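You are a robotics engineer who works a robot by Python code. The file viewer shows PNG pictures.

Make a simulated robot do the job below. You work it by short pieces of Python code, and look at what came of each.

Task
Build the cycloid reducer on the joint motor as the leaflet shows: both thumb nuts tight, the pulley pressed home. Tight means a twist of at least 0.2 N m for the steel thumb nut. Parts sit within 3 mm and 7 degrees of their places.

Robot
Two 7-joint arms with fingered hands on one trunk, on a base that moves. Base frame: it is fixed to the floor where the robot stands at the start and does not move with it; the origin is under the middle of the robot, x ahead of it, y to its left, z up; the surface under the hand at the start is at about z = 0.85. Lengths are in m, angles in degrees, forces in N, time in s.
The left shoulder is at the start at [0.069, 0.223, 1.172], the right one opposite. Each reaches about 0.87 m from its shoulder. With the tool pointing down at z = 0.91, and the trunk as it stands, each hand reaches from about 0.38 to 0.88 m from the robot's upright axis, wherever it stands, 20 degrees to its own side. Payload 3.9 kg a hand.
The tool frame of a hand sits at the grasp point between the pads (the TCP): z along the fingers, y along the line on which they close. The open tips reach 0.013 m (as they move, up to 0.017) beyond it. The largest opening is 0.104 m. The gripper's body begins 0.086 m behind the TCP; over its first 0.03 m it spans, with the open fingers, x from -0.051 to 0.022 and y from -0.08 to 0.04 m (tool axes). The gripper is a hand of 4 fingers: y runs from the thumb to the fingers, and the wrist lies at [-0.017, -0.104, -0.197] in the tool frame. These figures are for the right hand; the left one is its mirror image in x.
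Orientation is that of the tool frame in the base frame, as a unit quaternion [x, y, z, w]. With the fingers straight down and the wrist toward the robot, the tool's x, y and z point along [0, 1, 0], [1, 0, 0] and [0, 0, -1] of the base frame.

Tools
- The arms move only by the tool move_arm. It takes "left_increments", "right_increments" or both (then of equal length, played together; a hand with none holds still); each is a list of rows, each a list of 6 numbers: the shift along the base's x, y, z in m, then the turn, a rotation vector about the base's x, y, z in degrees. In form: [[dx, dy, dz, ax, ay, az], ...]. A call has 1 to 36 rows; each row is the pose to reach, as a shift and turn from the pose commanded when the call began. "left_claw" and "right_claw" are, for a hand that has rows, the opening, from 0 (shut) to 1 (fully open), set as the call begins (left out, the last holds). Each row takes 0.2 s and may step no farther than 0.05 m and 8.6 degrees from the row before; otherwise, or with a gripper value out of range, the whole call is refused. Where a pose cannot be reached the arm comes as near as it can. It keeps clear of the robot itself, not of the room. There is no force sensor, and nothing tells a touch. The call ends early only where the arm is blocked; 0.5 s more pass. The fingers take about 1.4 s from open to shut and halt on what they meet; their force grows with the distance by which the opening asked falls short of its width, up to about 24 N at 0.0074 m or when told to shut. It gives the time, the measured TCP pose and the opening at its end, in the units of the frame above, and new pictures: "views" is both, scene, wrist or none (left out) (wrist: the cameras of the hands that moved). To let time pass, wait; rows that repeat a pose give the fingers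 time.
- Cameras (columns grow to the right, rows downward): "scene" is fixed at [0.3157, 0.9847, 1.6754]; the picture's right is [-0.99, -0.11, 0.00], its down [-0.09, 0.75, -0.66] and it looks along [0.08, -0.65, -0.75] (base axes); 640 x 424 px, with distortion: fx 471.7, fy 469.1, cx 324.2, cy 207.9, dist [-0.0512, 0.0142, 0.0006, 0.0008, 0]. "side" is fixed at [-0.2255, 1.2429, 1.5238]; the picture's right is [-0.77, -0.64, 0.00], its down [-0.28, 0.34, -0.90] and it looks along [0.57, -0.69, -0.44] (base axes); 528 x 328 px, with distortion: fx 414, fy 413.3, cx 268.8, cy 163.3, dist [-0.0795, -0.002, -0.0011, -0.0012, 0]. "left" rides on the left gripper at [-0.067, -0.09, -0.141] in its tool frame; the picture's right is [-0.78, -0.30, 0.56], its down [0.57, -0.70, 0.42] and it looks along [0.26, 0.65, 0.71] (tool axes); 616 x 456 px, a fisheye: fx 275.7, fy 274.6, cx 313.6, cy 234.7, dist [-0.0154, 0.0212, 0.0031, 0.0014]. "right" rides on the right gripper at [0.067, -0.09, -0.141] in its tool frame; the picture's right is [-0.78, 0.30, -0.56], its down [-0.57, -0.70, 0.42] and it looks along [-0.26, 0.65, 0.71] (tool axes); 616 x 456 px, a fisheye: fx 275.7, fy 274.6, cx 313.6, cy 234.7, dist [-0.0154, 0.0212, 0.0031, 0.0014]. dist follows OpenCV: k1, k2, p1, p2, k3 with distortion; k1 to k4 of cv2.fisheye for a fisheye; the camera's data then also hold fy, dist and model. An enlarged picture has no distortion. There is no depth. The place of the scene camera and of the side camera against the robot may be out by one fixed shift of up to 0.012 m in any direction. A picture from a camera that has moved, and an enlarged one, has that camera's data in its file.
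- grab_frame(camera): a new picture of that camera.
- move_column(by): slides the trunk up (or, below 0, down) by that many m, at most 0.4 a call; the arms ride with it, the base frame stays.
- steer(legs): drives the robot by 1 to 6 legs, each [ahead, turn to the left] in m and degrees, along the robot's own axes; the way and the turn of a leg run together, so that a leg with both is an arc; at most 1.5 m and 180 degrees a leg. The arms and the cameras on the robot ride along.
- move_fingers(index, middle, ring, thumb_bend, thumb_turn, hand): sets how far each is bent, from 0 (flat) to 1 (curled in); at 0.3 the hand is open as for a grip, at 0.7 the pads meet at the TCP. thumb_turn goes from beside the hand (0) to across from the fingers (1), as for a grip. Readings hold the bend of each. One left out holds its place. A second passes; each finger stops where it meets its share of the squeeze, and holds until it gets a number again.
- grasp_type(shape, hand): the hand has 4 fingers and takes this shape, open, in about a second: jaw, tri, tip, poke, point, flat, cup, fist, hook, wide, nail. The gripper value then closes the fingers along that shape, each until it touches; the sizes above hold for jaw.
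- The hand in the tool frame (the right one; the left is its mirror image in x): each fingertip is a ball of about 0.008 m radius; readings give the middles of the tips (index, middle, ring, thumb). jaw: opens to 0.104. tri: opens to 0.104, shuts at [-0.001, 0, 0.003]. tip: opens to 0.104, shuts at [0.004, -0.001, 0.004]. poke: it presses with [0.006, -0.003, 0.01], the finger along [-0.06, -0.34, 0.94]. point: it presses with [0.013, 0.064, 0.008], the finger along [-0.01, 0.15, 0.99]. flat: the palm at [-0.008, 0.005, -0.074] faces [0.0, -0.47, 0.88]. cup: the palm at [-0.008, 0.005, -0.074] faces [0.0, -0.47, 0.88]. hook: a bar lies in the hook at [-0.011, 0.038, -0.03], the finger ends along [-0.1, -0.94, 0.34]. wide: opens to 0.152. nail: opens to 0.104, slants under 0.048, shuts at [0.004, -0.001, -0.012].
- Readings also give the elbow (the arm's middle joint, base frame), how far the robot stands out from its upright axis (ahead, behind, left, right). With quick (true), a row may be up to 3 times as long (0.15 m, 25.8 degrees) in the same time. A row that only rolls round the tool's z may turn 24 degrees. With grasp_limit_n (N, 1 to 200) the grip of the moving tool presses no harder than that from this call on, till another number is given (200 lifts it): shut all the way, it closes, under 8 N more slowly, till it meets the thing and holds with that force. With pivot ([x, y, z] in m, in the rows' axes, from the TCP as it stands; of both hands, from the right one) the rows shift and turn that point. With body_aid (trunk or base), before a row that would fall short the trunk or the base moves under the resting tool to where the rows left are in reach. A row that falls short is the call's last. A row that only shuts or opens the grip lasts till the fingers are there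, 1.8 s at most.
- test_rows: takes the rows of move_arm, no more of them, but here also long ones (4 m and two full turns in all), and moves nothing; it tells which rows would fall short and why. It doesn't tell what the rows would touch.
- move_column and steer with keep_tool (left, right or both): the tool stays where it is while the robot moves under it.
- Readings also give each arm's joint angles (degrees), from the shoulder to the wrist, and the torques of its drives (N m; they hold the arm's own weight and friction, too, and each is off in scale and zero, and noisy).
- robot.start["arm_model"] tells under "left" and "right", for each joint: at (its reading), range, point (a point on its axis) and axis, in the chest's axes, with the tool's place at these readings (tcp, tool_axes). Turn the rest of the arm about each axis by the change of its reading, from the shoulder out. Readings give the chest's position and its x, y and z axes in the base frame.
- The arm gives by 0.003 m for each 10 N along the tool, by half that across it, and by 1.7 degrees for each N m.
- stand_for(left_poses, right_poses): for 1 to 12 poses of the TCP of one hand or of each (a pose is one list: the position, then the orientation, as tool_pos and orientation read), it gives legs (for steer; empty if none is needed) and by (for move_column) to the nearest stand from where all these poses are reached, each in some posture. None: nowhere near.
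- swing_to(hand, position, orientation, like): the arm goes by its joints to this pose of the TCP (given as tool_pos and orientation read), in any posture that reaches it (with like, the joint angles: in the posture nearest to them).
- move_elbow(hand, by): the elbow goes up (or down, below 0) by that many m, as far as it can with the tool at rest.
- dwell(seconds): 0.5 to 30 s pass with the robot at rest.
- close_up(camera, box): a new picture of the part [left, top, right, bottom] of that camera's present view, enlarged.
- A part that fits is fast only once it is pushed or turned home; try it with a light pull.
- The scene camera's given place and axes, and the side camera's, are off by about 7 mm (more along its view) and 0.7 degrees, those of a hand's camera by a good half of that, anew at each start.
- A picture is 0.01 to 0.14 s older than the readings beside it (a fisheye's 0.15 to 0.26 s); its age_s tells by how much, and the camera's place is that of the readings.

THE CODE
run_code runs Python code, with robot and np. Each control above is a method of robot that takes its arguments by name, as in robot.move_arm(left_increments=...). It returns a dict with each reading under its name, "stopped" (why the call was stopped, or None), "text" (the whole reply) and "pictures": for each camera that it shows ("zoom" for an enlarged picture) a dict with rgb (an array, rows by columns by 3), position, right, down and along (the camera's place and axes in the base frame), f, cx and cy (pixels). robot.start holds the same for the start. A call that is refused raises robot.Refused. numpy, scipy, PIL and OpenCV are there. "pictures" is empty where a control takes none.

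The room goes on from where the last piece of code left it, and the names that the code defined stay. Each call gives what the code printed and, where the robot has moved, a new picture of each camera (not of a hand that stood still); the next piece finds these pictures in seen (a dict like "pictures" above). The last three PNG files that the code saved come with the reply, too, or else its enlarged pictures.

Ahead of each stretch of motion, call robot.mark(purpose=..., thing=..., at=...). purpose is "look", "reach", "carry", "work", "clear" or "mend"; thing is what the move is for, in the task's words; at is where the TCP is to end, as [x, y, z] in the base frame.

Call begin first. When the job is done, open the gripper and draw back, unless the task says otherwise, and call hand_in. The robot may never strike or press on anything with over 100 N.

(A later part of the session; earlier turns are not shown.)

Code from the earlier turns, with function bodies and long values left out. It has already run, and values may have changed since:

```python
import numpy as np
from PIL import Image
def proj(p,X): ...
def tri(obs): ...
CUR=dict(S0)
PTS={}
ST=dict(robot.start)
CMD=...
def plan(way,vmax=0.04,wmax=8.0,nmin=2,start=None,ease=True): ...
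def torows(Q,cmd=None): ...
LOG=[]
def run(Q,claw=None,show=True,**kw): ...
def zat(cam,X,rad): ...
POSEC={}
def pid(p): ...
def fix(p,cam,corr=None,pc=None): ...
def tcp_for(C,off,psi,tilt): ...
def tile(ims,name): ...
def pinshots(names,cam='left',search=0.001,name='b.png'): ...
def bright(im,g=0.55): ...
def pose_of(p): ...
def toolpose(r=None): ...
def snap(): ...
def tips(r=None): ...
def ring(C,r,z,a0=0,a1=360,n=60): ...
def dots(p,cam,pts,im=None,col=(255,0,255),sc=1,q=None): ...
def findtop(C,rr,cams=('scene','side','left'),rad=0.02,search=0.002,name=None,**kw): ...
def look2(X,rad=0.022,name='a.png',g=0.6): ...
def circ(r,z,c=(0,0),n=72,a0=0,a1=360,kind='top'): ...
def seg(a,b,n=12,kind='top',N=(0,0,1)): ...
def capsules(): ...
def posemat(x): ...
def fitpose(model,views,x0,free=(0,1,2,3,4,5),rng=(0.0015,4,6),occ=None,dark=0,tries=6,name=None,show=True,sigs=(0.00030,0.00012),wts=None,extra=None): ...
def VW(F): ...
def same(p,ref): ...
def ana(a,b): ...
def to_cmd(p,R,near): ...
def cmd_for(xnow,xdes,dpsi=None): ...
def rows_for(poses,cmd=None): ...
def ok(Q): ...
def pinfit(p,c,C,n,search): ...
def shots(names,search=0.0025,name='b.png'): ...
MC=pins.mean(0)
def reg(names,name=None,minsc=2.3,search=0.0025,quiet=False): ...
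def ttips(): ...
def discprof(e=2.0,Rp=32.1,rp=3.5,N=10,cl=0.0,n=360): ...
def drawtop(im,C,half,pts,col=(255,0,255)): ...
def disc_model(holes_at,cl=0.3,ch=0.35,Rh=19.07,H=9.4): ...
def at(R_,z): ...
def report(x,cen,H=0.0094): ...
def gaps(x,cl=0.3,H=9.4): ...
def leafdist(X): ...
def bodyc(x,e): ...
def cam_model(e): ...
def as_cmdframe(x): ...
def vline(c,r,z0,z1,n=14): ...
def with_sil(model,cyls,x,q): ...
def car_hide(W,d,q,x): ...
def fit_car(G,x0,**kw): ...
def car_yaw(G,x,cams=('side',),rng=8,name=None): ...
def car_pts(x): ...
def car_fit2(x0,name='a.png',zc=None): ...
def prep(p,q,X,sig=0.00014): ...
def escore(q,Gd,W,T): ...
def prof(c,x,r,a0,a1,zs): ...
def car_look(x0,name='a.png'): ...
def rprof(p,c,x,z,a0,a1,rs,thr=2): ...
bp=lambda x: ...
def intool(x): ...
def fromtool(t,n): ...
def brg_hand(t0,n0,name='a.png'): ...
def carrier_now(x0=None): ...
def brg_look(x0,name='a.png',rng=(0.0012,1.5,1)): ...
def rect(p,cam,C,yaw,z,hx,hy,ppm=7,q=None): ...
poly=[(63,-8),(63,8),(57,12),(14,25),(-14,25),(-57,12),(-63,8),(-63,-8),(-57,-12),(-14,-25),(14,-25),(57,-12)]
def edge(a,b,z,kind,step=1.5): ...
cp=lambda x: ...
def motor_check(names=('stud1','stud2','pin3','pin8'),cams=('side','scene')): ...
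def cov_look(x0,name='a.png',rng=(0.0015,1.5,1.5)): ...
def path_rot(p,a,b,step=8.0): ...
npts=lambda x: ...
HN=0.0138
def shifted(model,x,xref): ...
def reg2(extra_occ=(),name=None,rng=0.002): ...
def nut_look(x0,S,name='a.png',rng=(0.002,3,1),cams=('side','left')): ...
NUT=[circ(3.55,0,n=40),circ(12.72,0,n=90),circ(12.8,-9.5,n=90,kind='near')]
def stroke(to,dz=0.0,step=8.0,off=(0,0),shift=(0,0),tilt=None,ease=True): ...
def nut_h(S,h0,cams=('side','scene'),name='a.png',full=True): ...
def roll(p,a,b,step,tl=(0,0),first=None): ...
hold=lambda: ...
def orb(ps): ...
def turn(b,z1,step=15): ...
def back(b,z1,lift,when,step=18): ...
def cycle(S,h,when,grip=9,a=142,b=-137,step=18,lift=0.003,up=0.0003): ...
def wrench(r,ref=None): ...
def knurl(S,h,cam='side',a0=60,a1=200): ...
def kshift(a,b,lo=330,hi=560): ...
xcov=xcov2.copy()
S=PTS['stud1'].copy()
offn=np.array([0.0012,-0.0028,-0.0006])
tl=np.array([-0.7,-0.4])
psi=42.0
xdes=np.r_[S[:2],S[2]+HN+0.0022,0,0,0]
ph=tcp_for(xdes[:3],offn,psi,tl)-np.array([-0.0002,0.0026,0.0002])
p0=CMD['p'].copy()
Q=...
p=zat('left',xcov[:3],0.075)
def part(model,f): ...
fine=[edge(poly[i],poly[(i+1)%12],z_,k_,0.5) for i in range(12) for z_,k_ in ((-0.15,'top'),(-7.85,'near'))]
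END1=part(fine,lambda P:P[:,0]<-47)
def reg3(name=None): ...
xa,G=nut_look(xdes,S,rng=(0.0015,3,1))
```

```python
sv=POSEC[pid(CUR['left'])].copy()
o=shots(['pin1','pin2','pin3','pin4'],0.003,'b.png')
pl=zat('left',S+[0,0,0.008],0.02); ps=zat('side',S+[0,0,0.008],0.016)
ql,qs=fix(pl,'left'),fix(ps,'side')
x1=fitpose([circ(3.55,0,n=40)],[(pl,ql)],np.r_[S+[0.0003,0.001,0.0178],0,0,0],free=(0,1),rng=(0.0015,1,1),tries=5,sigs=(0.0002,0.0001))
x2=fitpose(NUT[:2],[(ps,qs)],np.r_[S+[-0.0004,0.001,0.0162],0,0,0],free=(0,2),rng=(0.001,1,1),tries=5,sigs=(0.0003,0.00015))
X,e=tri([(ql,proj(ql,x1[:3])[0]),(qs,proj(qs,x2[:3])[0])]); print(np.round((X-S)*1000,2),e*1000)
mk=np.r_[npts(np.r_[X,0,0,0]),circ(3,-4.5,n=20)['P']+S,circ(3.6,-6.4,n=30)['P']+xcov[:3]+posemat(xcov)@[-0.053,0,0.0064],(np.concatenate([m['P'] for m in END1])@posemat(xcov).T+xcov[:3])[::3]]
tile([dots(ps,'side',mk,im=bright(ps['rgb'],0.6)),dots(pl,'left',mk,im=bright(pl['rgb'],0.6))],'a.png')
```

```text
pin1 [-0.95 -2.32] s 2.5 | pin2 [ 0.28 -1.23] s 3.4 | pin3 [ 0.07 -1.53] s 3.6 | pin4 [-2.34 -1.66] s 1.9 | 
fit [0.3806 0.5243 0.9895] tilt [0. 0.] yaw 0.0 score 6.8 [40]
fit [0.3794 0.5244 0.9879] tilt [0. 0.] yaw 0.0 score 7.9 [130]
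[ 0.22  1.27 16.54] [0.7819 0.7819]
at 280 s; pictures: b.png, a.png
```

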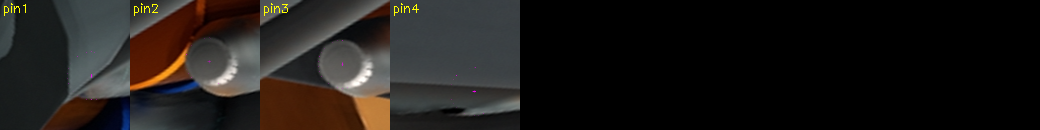

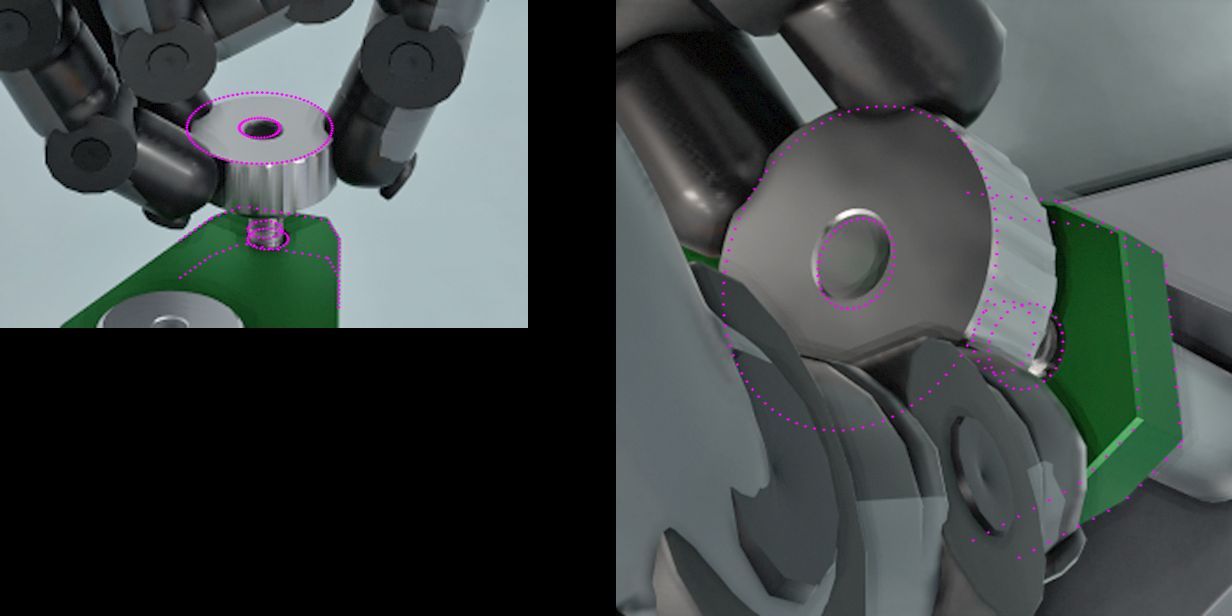

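```python
p0=CMD['p'].copy()
r=run([np.r_[p0+[0,-0.0004,-0.0018],psi,tl]]*2)
snap()
xdes[2]-=0.0018
reg3()
o=shots(['pin2','pin3'],0.003,None)
pl=zat('left',S+[0,0,0.008],0.02); ps=zat('side',S+[0,0,0.008],0.016)
ql,qs=fix(pl,'left'),fix(ps,'side')
x1=fitpose([circ(3.55,0,n=40)],[(pl,ql)],np.r_[S+[0.0003,0.001,0.015],0,0,0],free=(0,1),rng=(0.002,1,1),tries=5,sigs=(0.0002,0.0001))
x2=fitpose(NUT[:2],[(ps,qs)],np.r_[S+[0,0,0.0142],0,0,0],free=(0,2),rng=(0.0012,1,1),tries=5,sigs=(0.0003,0.00015))
X,e=tri([(ql,proj(ql,x1[:3])[0]),(qs,proj(qs,x2[:3])[0])]); print(np.round((X-S)*1000,2),e*1000)
mk=np.r_[npts(np.r_[X,0,0,0]),circ(3,-4.5,n=20)['P']+S,(np.concatenate([m['P'] for m in END1])@posemat(xcov).T+xcov[:3])[::3]]
tile([dots(ps,'side',mk,im=bright(ps['rgb'],0.6)),dots(pl,'left',mk,im=bright(pl['rgb'],0.6))],'a.png')
```

```text
t 280.5 pos [0.3817, 0.5225, 0.9843] err mm [-1.3  1.1 -0.8] rot err [-0.44 -0.1  -0.42] w 0.0155 stopped None
tool [0.3816 0.5224 0.9841] yaw 41.61 err mm [-1.4  1.  -1.1] yaw -0.39 tilt [ 0.05 -0.43]
reg3 [0.95 2.32 0.  ]
pin2 [ 0.73 -0.46] s 3.5 | pin3 [-0.03 -2.02] s 2.7 | 
fit [0.3799 0.5232 0.9867] tilt [0. 0.] yaw 0.0 score 6.3 [40]
fit [0.3795 0.5234 0.9853] tilt [0. 0.] yaw 0.0 score 7.9 [130]
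[-0.19  0.3  13.92] [0.4072 0.4072]
at 281 s; pictures: scene, side, a.png
```

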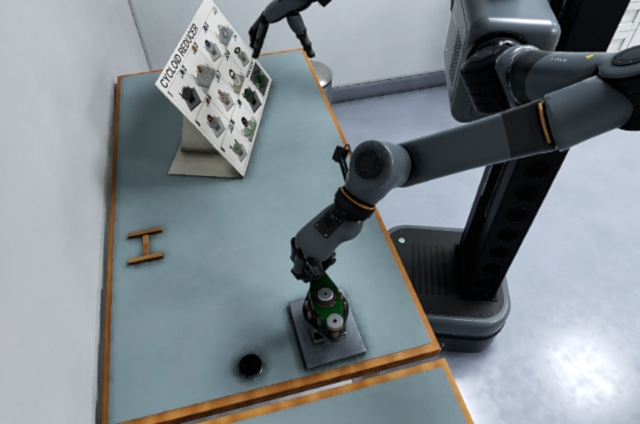

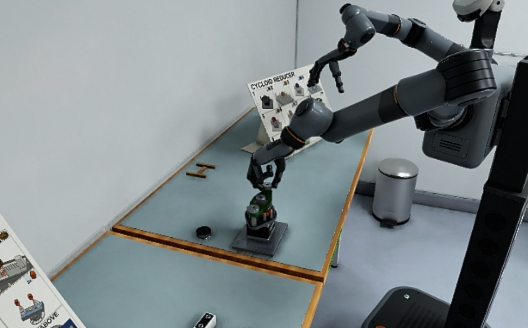

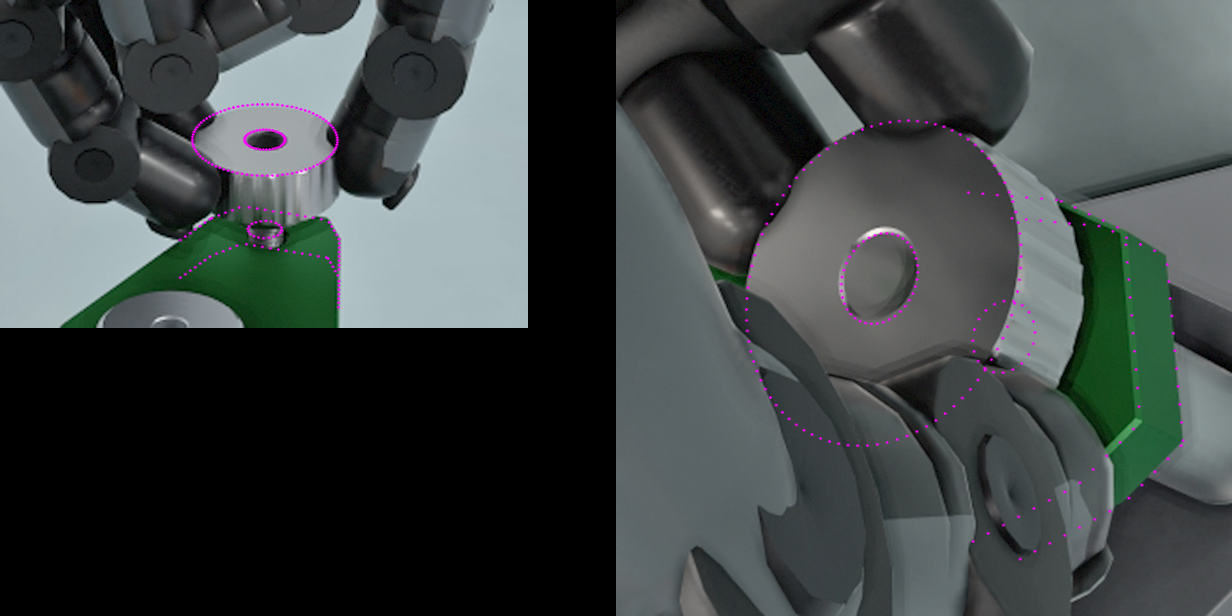

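```python
robot.mark(purpose="work",thing="second thumb nut",at=[float(v) for v in CMD['p']-[0,0,0.003]])
p0=CMD['p'].copy()
r=run([np.r_[p0+[0.0001,-0.0001,dz],psi,tl] for dz in (-0.0016,-0.0032)])
CUR['side']=robot.grab_frame(camera='side')['pictures']['side']; snap()
ps=zat('side',S+[0,0,0.008],0.016); x2=fitpose(NUT[:2],[(ps,fix(ps,'side'))],np.r_[S+[0,0,0.013],0,0,0],free=(0,2),rng=(0.0012,1,1),tries=5,sigs=(0.0003,0.00015)); print(np.round((x2[:3]-S)*1000,2))
h0=(x2[2]-S[2])*1000
if h0<13.25 and abs(x2[0]-S[0])<0.0009:
    Q=stroke(-137,dz=-0.0001,step=10,off=(-0.0029,-0.001),shift=(0.0007,0.0018))
    assert ok(Q)
    try: r=run(Q)
    except robot.Refused as e:
        print('refused',e); r=run(stroke(-137,dz=-0.0001,step=8.3,off=(-0.0029,-0.001),shift=(0.0007,0.0018)))
    CUR['side']=robot.grab_frame(camera='side')['pictures']['side']; snap(); print(np.array(ST['left_fingertips'])*1000, ST['left_joint angles'])
G={c:zat(c,S+[0,0,0.005],0.03) for c in ['scene','side','left']}
tile([bright(G[c]['rgb'],0.6) for c in G],'a.png')
```

```text
t 281.2 pos [0.3813, 0.5211, 0.9834] err mm [-1.8 -0.2  1.5] rot err [-0.42 -0.35 -0.42] w 0.0155 stopped None
tool [0.3816 0.5223 0.9824] yaw 41.66 err mm [-1.4  1.   0.4] yaw -0.34 tilt [-0.15 -0.38]
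fit [0.3797 0.5234 0.9846] tilt [0. 0.] yaw 0.0 score 8.6 [130]
[-0.23  0.   12.91]
20 rows: every row is in reach
t 285.5 pos [0.3771, 0.5218, 0.9825] err mm [-0.9  0.7  0.7] rot err [ 0.2  -0.17 -0.54] w 0.0139 stopped None
tool [0.3746 0.5216 0.9824] yaw -137.39 err mm [-3.4  0.6  0.6] yaw -0.39 tilt [ 0.07 -0.01]
[[ -8.9  13.2   3.7]
 [ 10.7  13.5   3.5]
 [ 30.5  -4.3 -65.7]
 [  0.3 -21.3   3. ]] [85.6, 103.6, -97.1, 89.8, 132.2, -106.1, -136.6]
at 285 s; pictures: scene, left, side, a.png
```

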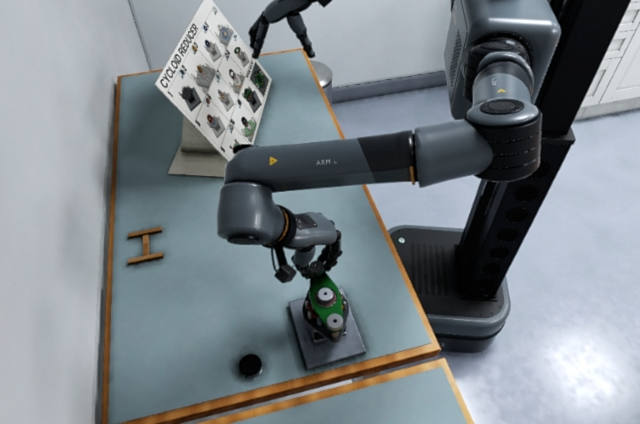

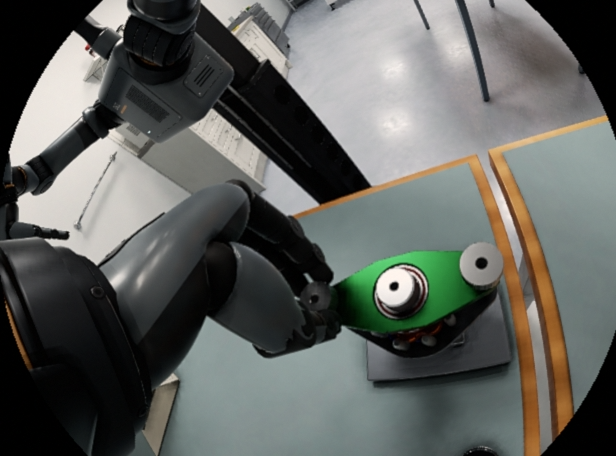

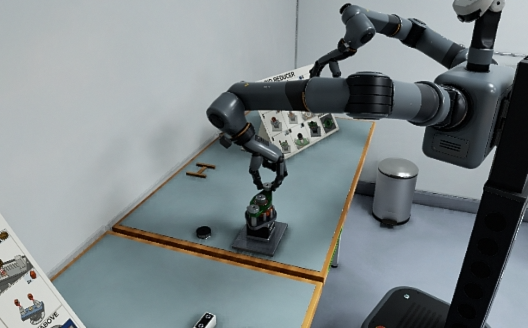

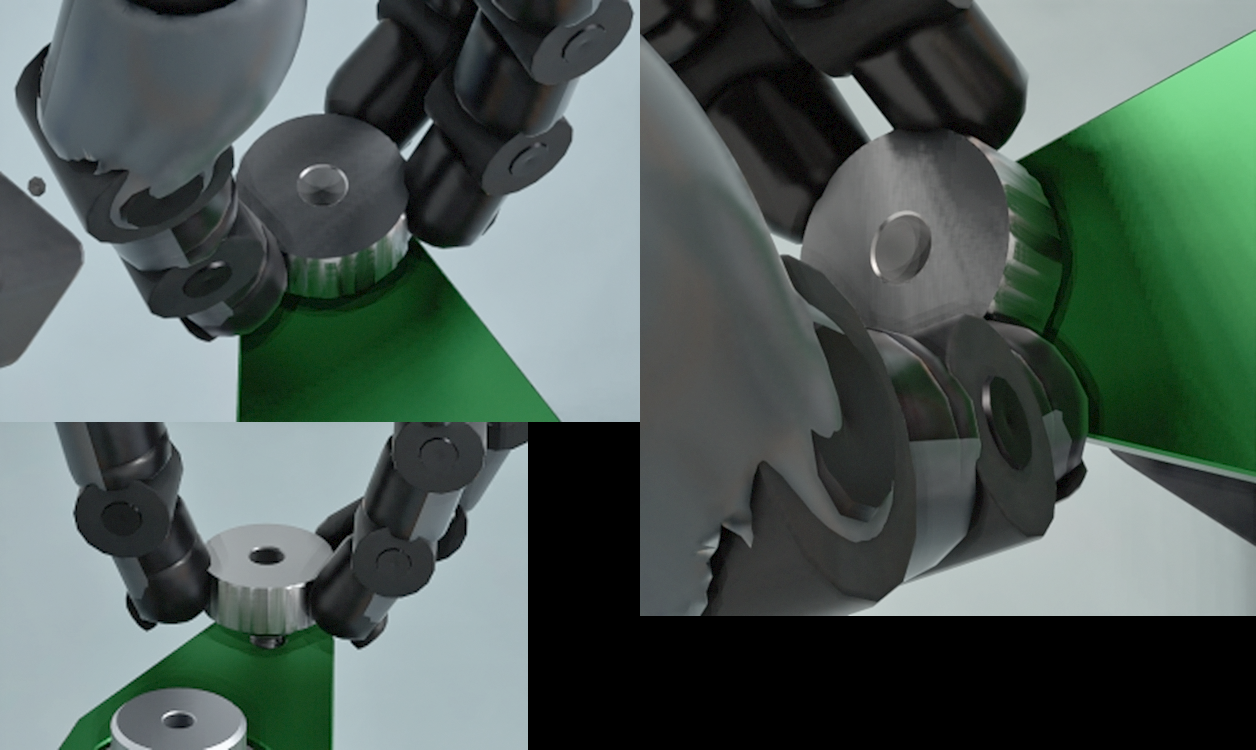

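```python
ps=zat('side',S+[0,0,0.008],0.016); x2=fitpose(NUT[:2],[(ps,fix(ps,'side'))],np.r_[S+[0,0,0.0126],0,0,0],free=(0,2),rng=(0.0012,1,1),tries=5,sigs=(0.0003,0.00015)); print(np.round((x2[:3]-S)*1000,2))
h=nut_h(S,12.5)
xl=fitpose(NUT,VW({'left':G['left']}),np.r_[S+[0,0,h/1000],0,0,0],free=(0,1),rng=(0.004,1,1),tries=6,occ=capsules()); print(intool(xl), CMD['p'])
```

```text
fit [0.3796 0.5234 0.9841] tilt [0. 0.] yaw 0.0 score 8.6 [130]
[-0.31  0.   12.41]
nut top [-0.01 -0.11 12.17] tilt [0.6 0.5]
height by side view 12.26 (down on the cover: 7.36)
fit [0.3781 0.5221 0.984 ] tilt [0. 0.] yaw 0.0 score 6.1 [136]
(array([ 2.0019, -2.8224, -1.5708]), array([-0.4032,  0.6311])) [0.378  0.5211 0.9818]
at 285 s; pictures: a.png
```

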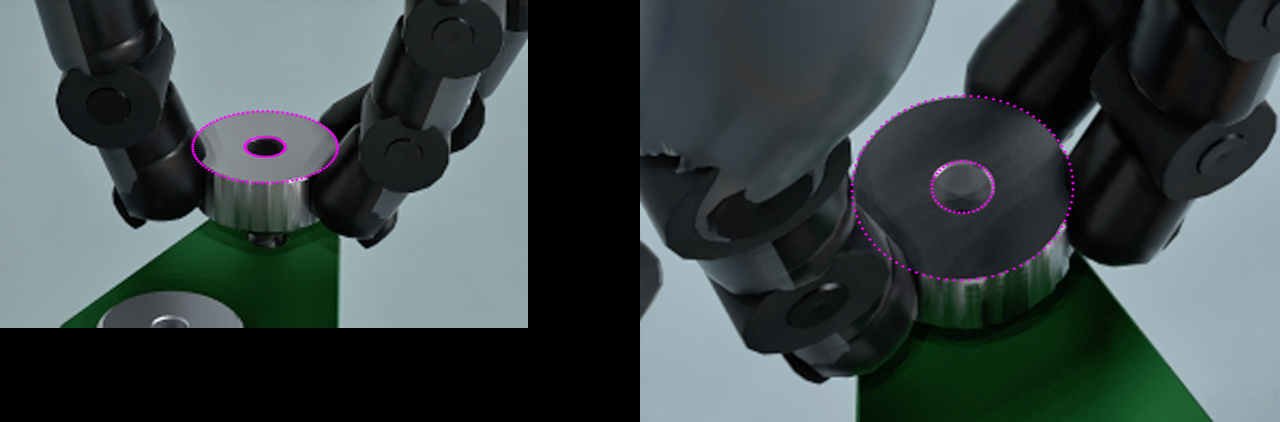

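```python
ORB=dict(c=S[:2]+np.array([0.0011,-0.0023]),r=0.0013,a=-121.0)
def back(b,z1,lift,when,step=18):
    a=CMD['psi']; z0=CMD['p'][2]; Q=turn(b,z1,step); n=len(Q)
    if when=='early': Q[:,2]=np.linspace(z0+lift,z1,n)
    else: Q[:-1,2]=np.linspace(max(z0,z1),z1+lift,n-1)
    return np.r_[hold(),Q]
z=S[2]+h/1000+0.0003
Qt=np.r_[back(142,z,0.003,'late'),[np.r_[orb(s),z,s,0,0] for s in np.arange(130,-160,-12.0)]]
assert ok(Qt[:36]) 
r_=robot.test_rows(left_increments=torows(np.array([np.r_[orb(s),z-0.005,s,0,0] for s in (-145,-150,-157)]))); print(r_['text'][:200])
H=[h]
for k in range(3):
    r=cycle(S,H[-1],'late',a=142,b=-153,up=0.0003)
    CUR['side']=robot.grab_frame(camera='side')['pictures']['side']; snap()
    H.append(nut_h(S,H[-1]-0.82,full=(k==2))); print('   ',np.round(wrench(r),2),ST['left_joint angles'])
    if abs(H[-2]-H[-1]-0.82)>0.25: break
print(H)
```

```text
36 rows: every row is in reach
every row is in reach
left fingertips at the last pose, as now bent (base frame): [[0.365, 0.525, 0.974], [0.372, 0.507, 0.974], [0.395, 0.496, 1.043], [0.4, 0.531, 0.975]]
t 290.8 pos [0.3805, 0.5219, 0.9835] err mm [-1.7  0.3 -0.8] rot err [ 0.31 -0.11 -0.15] w 0.0367 stopped None
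t 296.5 pos [0.3785, 0.5216, 0.9828] err mm [-2.6 -0.8 -0.6] rot err [ 0.38  0.17 -0.34] w 0.0166 stopped None
tool [0.3798 0.5225 0.9828] yaw -152.98 err mm [-1.3  0.1 -0.6] yaw 0.02 tilt [-0.19 -0.4 ]
height by side view 11.40 (down on the cover: 7.36)
    [ 1.67 -0.05 26.1   0.   -2.13  0.37] [89.5, 101.9, -100.7, 92.7, 125.8, -109.0, -147.8]
t 302.0 pos [0.3808, 0.5224, 0.983] err mm [-1.4  0.8 -0.4] rot err [ 0.35 -0.46 -0.2 ] w 0.0357 stopped None
t 307.3 pos [0.3788, 0.5235, 0.9811] err mm [-2.3  1.1 -1.5] rot err [ 0.06  0.1  -0.34] w 0.0185 stopped None
tool [0.3801 0.5234 0.9825] yaw -153.31 err mm [-0.9  1.  -0.1] yaw -0.31 tilt [-0.16 -0.17]
height by side view 10.57 (down on the cover: 7.36)
    [ 1.3  -0.67 29.06  0.13 -1.99  0.23] [88.6, 102.1, -99.7, 92.8, 125.7, -108.9, -148.1]
t 312.6 pos [0.3803, 0.5218, 0.981] err mm [-1.9  0.2 -1.6] rot err [ 0.31 -0.11 -0.2 ] w 0.037 stopped None
t 318.3 pos [0.38, 0.5221, 0.9816] err mm [-1.1 -0.3 -0.1] rot err [-0.28 -0.23  0.07] w 0.0188 stopped None
tool [0.3786 0.5228 0.9804] yaw -153.03 err mm [-2.5  0.4 -1.3] yaw -0.03 tilt [-0.14  0.36]
nut top [-0.02 -0.1   9.7 ] tilt [0.7 0.2]
height by side view 9.76 (down on the cover: 7.36)
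    [ 1.6  -4.12 28.57  0.25 -1.98  0.25] [88.3, 102.1, -99.7, 92.6, 126.1, -108.4, -148.1]
[np.float64(12.257392491735853), np.float64(11.395591048326658), np.float64(10.567020762193401), np.float64(9.764052012193325)]
at 318 s; pictures: scene, left, side, a.png
```

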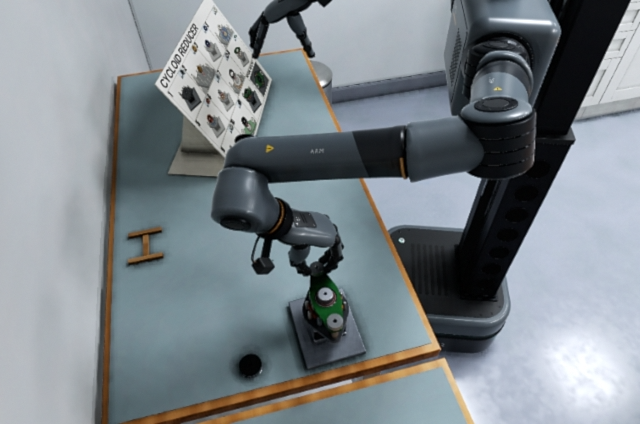

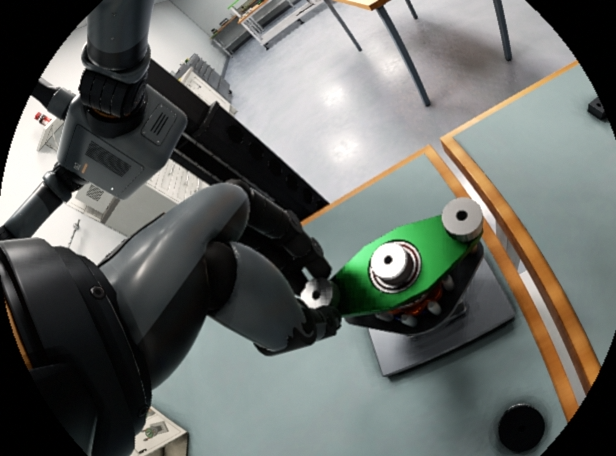

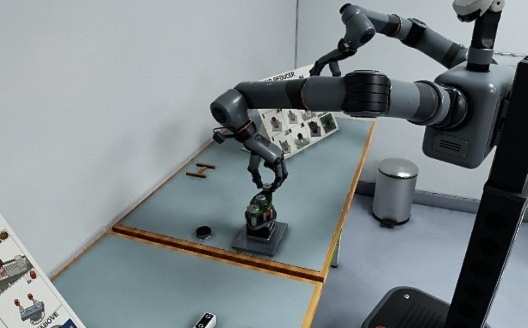

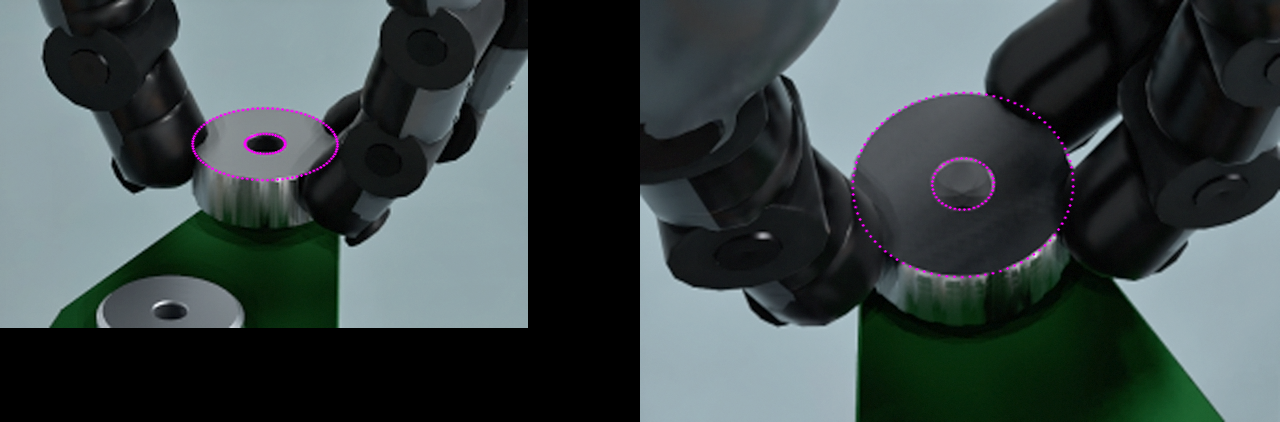

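```python
for k in range(3):
    r=cycle(S,H[-1],'late',a=142,b=-153,up=0.0005)
    CUR['side']=robot.grab_frame(camera='side')['pictures']['side']; snap()
    H.append(nut_h(S,H[-1]-0.82,full=(k==2))); print('   ',np.round(wrench(r),2),r['left_joint torques'])
    if abs(H[-2]-H[-1]-0.82)>0.25: break
print(np.round(H,2))
KS=[knurl(S,H[-1])]; KC=[knurl(S,H[-1],'scene',30,170)]
Image.fromarray(np.concatenate(KS+KC,0)).save('b.png')
```

```text
t 323.5 pos [0.3818, 0.5219, 0.981] err mm [-0.4  0.3 -1. ] rot err [ 0.1  -0.46 -0.05] w 0.0366 stopped None
t 329.0 pos [0.3796, 0.5237, 0.9817] err mm [-1.5  1.3  0.6] rot err [-0.2  -0.55 -0.09] w 0.0192 stopped None
tool [0.3797 0.5224 0.9806] yaw -153.01 err mm [-1.4  0.  -0.5] yaw -0.01 tilt [0.15 0.4 ]
height by side view 8.93 (down on the cover: 7.36)
    [ 2.88 -3.24 26.55  0.   -1.71  0.39] [10.22, 2.36, 9.68, -2.16, 0.17, -0.1, -0.03]
t 334.3 pos [0.3815, 0.5204, 0.9788] err mm [-0.7 -1.2 -2.3] rot err [ 0.2  -0.16 -0.05] w 0.0371 stopped None
t 339.9 pos [0.3816, 0.522, 0.9799] err mm [ 0.5 -0.4 -0.4] rot err [-0.22 -0.14 -0.18] w 0.0188 stopped None
tool [0.3808 0.5224 0.9783] yaw -153.05 err mm [-0.3 -0.1 -2.1] yaw -0.04 tilt [-0.17  0.32]
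height by side view 8.24 (down on the cover: 7.36)
    [ 0.82 -2.16 28.89  0.27 -2.38  0.37] [10.63, 2.89, 10.34, -2.81, -0.39, -0.22, 0.04]
t 345.5 pos [0.3821, 0.5216, 0.98] err mm [-0.1 -0.  -0.4] rot err [ 0.15 -0.31 -0.3 ] w 0.0365 stopped None
t 350.7 pos [0.38, 0.5225, 0.98] err mm [-1.1  0.1  0.4] rot err [ 0.1  -0.06 -0.09] w 0.0192 stopped None
tool [0.3797 0.5219 0.9792] yaw -153.12 err mm [-1.4 -0.5 -0.4] yaw -0.12 tilt [-0.16 -0.01]
nut top [ 0.01 -0.21  7.42] tilt [0.7 0.4]
height by side view 7.56 (down on the cover: 7.36)
    [ 0.09 -1.01 27.98  0.14 -2.2   0.2 ] [10.49, 3.5, 9.08, -2.74, -0.53, -0.46, -0.11]
[12.26 11.4  10.57  9.76  8.93  8.24  7.56]
at 351 s; pictures: scene, side, a.png, b.png
```

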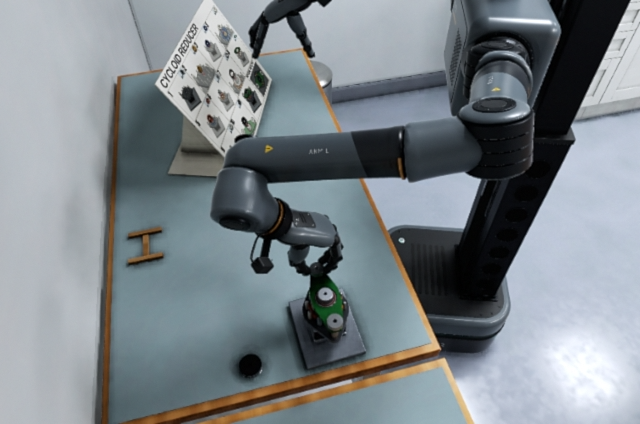

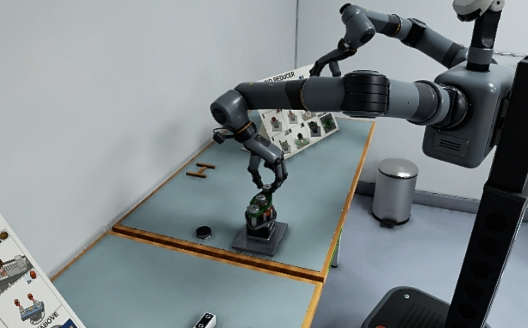

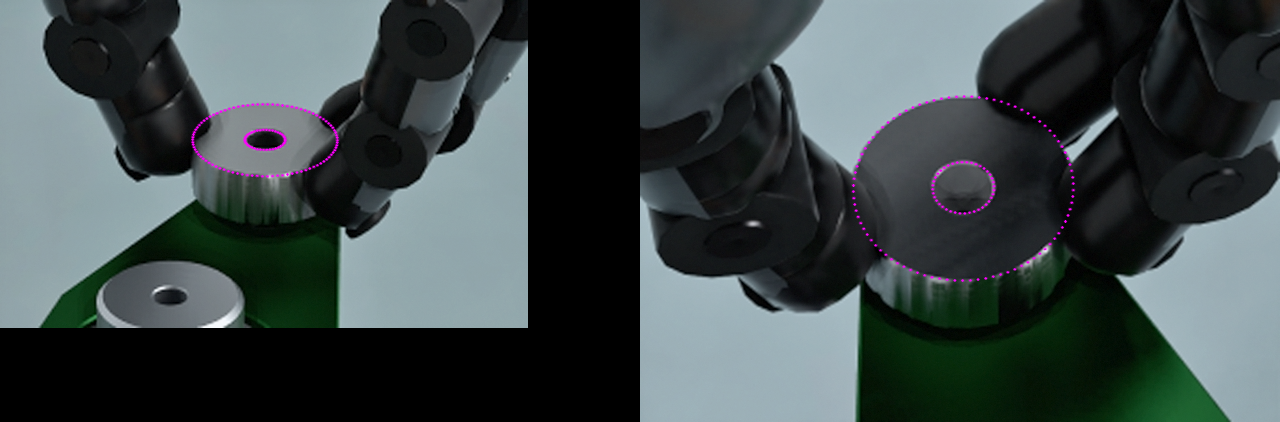

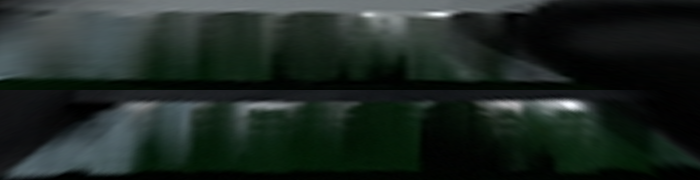

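```python
z=S[2]+0.0075+0.0003
r=run(np.r_[hold(),turn(-72,z,15)],claw=0.35); print('open',np.round(wrench(r),2))
r=run(hold(),claw=0.0,grasp_limit_n=200); print('shut',np.round(wrench(r),2)); print(np.array(ST['left_fingertips'])*1000)
for b in (-118,-134):
    r=run(turn(b,z,8)); KS.append(knurl(S,7.5)); KC.append(knurl(S,7.5,'scene',30,170)); print('   ',np.round(wrench(r),2),r['left_joint torques'],np.round(np.array(ST['left_fingertips'])[[0,1,3],1]*1000,1),kshift(KS[-2],KS[-1],250,450),'|',kshift(KC[-2],KC[-1],300,560))
CUR['side']=robot.grab_frame(camera='side')['pictures']['side']; snap()
Image.fromarray(np.concatenate(KS+KC,0)).save('b.png')
H.append(nut_h(S,7.4))
```

```text
t 353.7 pos [0.3781, 0.5201, 0.9791] err mm [-1.6 -1.3 -0.4] rot err [ 0.14  0.6  -0.17] w 0.0363 stopped None
open [ 1.18  2.22 26.19  1.22  0.45 -0.08]
t 355.4 pos [0.3778, 0.52, 0.9787] err mm [-1.9 -1.4 -0.8] rot err [ 0.02  0.58 -0.39] w 0.0156 stopped None
shut [ 2.65  3.74 26.4   1.18  0.43 -0.12]
[[ -8.1  14.8   4. ]
 [ 11.   13.9   3.7]
 [ 29.8  -7.2 -59.5]
 [  0.4 -19.2   3.1]]
t 357.5 pos [0.3788, 0.5212, 0.9784] err mm [-1.5 -1.  -1.1] rot err [ 0.44  0.36 -0.24] w 0.0144 stopped None
    [ 0.22  5.22 29.44  0.54 -1.16  0.01] [8.91, 5.06, 9.22, -4.4, -0.97, -0.93, -0.1] [ 14.7  13.4 -17.8] -18.6(0.55) 29.8(0.50) 20.4(0.40) | 27.0(0.47) -23.2(0.31) -9.4(0.28)
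t 358.6 pos [0.3788, 0.5213, 0.9781] err mm [-1.9 -1.1 -1.4] rot err [0.43 0.45 0.21] w 0.0143 stopped None
    [-1.48  0.48 27.86  0.72 -2.07  0.08] [9.69, 4.03, 8.59, -3.07, -0.64, -0.67, -0.17] [ 14.7  13.4 -18.9] -15.2(0.81) 16.0(0.50) -1.0(0.35) | 24.8(0.64) 7.4(0.42) -26.2(0.29)
tool [0.3794 0.522  0.979 ] yaw -133.73 err mm [-1.2 -0.4 -0.5] yaw 0.27 tilt [-0.12 -0.61]
nut top [ 0.01 -0.18  7.42] tilt [0.8 0.3]
height by side view 7.46 (down on the cover: 7.36)
at 359 s; pictures: scene, left, side, b.png, a.png
```

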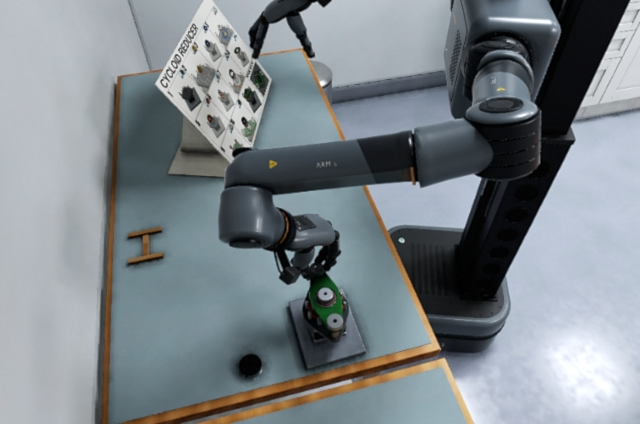

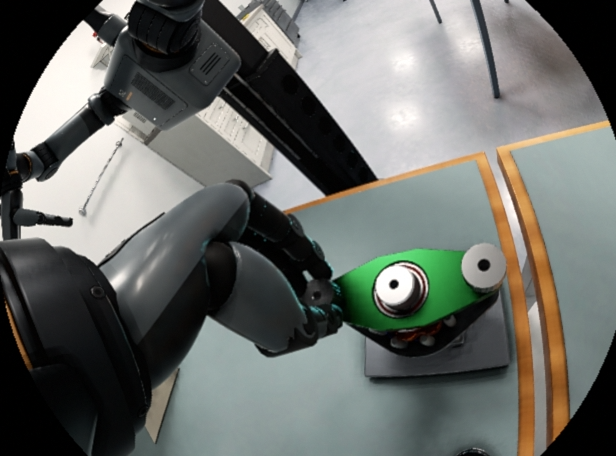

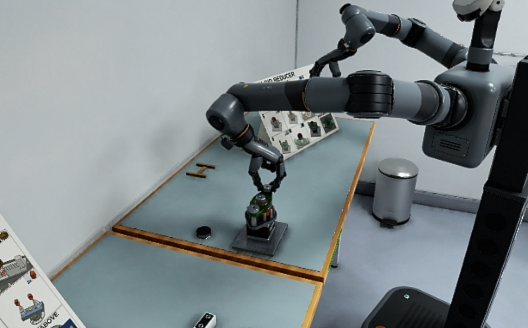

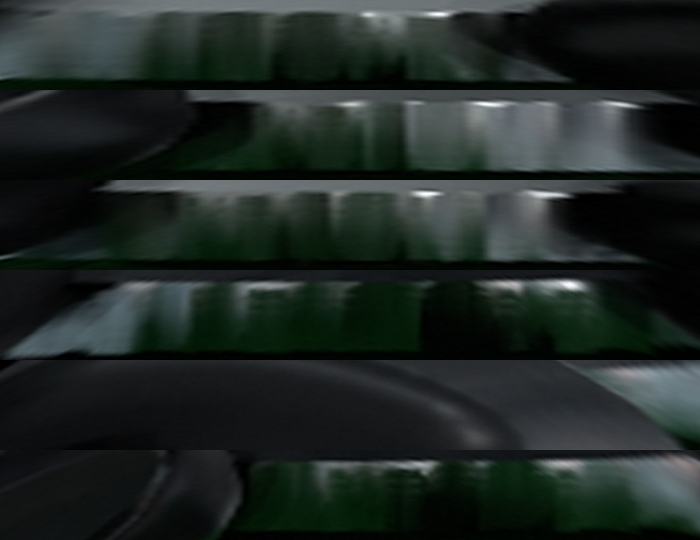

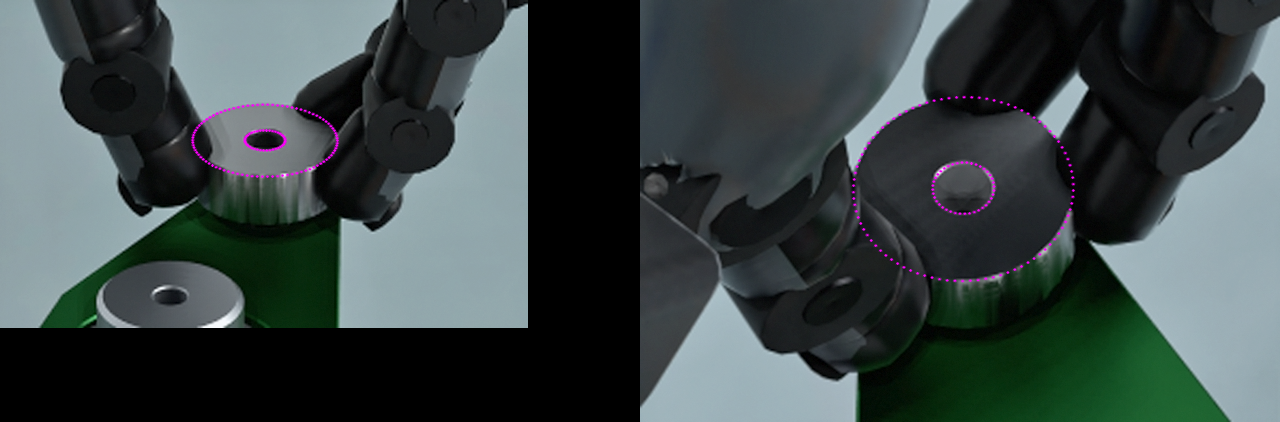

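```python
r=run(turn(-153,z,7)); KS.append(knurl(S,7.5)); KC.append(knurl(S,7.5,'scene',30,170)); print('   ',np.round(wrench(r),2),r['left_joint torques'],np.round(np.array(ST['left_fingertips'])[[0,1,3],1]*1000,1),kshift(KS[-2],KS[-1],250,480),'|',kshift(KC[-2],KC[-1],300,600))
CUR['side']=robot.grab_frame(camera='side')['pictures']['side']; snap()
Image.fromarray(bright(np.concatenate(KS[-2:]+KC[-2:],0),0.6)).save('b.png')
H.append(nut_h(S,7.4))
base=[r_ for r_ in LOG if 'left_joint angles' in r_ and 295<r_['time']<345 and r_['left_joint angles'][6]<-140]
tb=np.mean([r_['left_joint torques'] for r_ in base],0); print(np.round(tb,2),np.round(np.std([r_['left_joint torques'] for r_ in base],0),2),np.round(wrench(r,tb),2))
```

```text
t 359.7 pos [0.3788, 0.5214, 0.9781] err mm [-2.3 -1.  -1.4] rot err [0.28 0.23 0.48] w 0.0143 stopped None
    [ 0.18  0.27 28.18  0.05 -2.25  0.06] [10.34, 3.76, 9.3, -2.98, -0.78, -0.54, -0.23] [ 16.   13.4 -17.6] -0.8(0.61) -19.6(0.52) 14.0(0.19) | -18.2(0.68) -6.4(0.38) 1.0(0.36)
tool [0.3797 0.522  0.9776] yaw -152.51 err mm [-1.4 -0.4 -1.9] yaw 0.48 tilt [-0.31 -0.33]
nut top [-0.03 -0.13  7.47] tilt [0.6 0.3]
height by side view 7.55 (down on the cover: 7.36)
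[10.39  2.64  9.85 -2.62 -0.29 -0.27 -0.01] [0.45 0.39 0.3  0.43 0.36 0.18 0.03] [-2.53  2.07  0.62 -0.02 -0.43 -0.25]
at 360 s; pictures: scene, left, side, b.png, a.png
```

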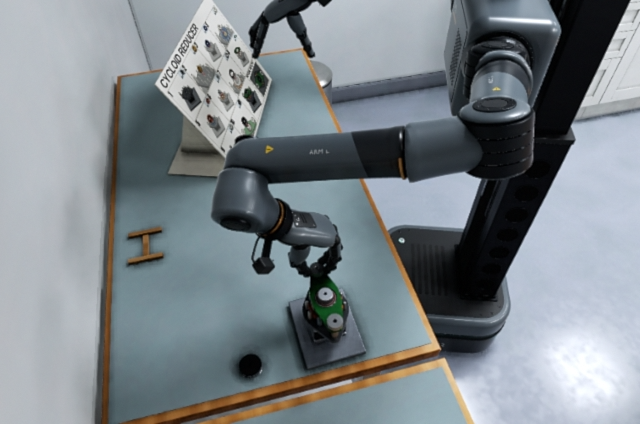

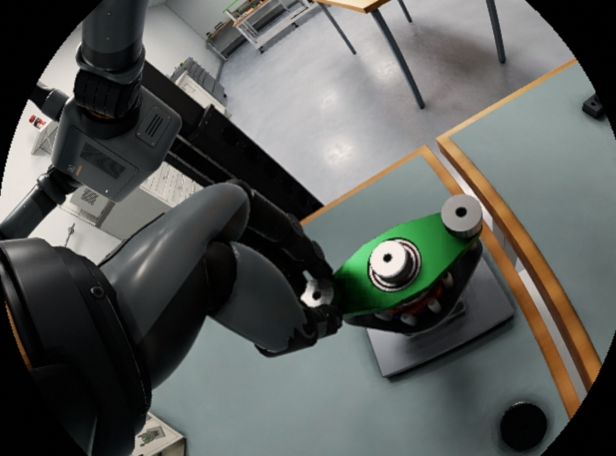

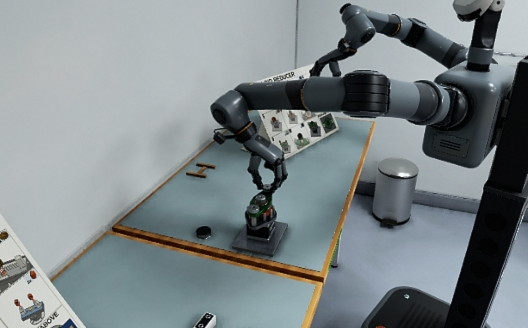

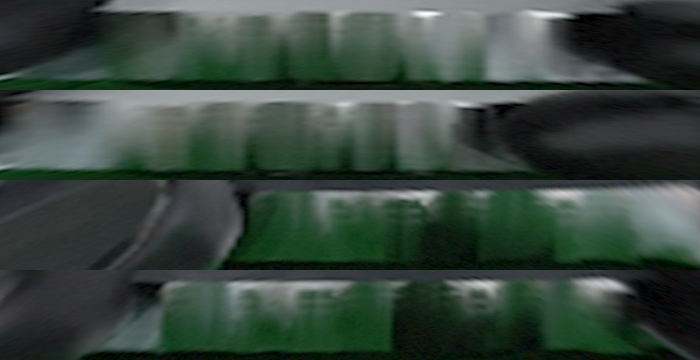

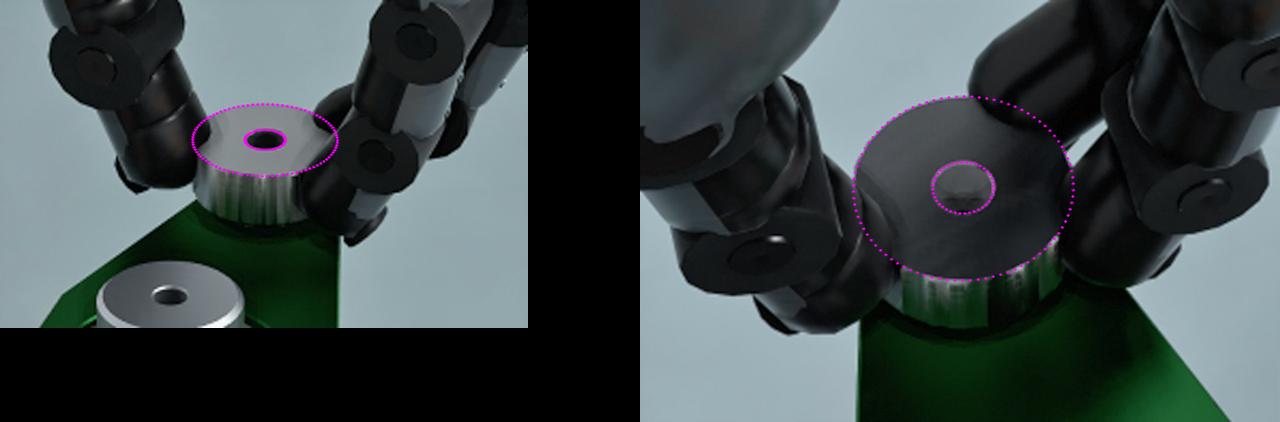

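```python
rl=r
r=run(np.r_[hold(),turn(-95,z,15)],claw=0.35); print('open',np.round(wrench(r),2),r['left_joint torques'])
r=run(hold(),claw=0.0,grasp_limit_n=200); print('shut',np.round(wrench(r),2),r['left_joint torques'])
for b in (-134,-153):
    r=run(turn(b,z,8)); KS.append(knurl(S,7.5)); KC.append(knurl(S,7.5,'scene',30,170)); print('   ',np.round(wrench(r),2),r['left_joint torques'],np.round(np.array(ST['left_fingertips'])[[0,1,3],1]*1000,1),kshift(KS[-2],KS[-1],250,450),'|',kshift(KC[-2],KC[-1],300,560))
print('load',np.round(wrench(r,tb),2))
CUR['side']=robot.grab_frame(camera='side')['pictures']['side']; snap()
Image.fromarray(bright(np.concatenate(KS[-3:]+KC[-3:],0),0.6)).save('b.png')
G={c:zat(c,np.r_[MC[:2],0.96],0.075) for c in ['side','scene']}
tile([dots(G[c],c,cp(xcov),im=bright(G[c]['rgb'],0.7)) for c in G],'a.png')
```

```text
t 362.4 pos [0.3794, 0.5215, 0.9781] err mm [-0.5 -0.4 -1.4] rot err [0.26 0.68 0.19] w 0.0374 stopped None
open [-0.7   0.99 27.84  1.44 -1.02  0.33] [7.87, 4.75, 9.98, -3.59, -0.09, -0.06, 0.03]
t 363.7 pos [0.3792, 0.5214, 0.978] err mm [-0.7 -0.5 -1.5] rot err [ 0.37  0.56 -0.04] w 0.0198 stopped None
shut [-0.01  1.82 27.9   1.31 -0.96  0.21] [8.02, 4.71, 10.09, -3.76, -0.16, -0.03, -0.07]
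t 365.6 pos [0.3806, 0.5223, 0.9785] err mm [-0.1 -0.1 -1. ] rot err [0.51 0.04 0.42] w 0.0164 stopped None
    [-1.87  0.87 30.77  0.86 -1.87 -0.1 ] [10.31, 5.35, 9.13, -3.13, -0.88, -1.19, -0.13] [ 16.4  12.9 -17.3] -1.2(0.68) -18.2(0.57) 19.6(0.28) | -0.8(0.64) -18.2(0.43) 15.8(0.17)
t 366.9 pos [0.3762, 0.5284, 0.9775] err mm [-4.9  6.  -2. ] rot err [ 0.67 -0.01  0.17] w 0.0159 stopped None
    [  2.04 -12.2   29.     0.04  -2.68   0.18] [12.37, 0.72, 11.94, 0.12, 1.98, 0.56, -0.56] [  9.3  17.7 -16.5] -11.8(0.57) 28.8(0.27) -28.0(0.27) | -29.6(0.56) -9.2(0.52) 7.4(0.48)
load [ -3.75 -11.12   2.06   0.22  -1.54  -0.14]
tool [0.3761 0.5293 0.9779] yaw -152.63 err mm [-5.   6.9 -1.6] yaw 0.37 tilt [ 0.03 -0.63]
at 367 s; pictures: scene, left, side, b.png, a.png
```

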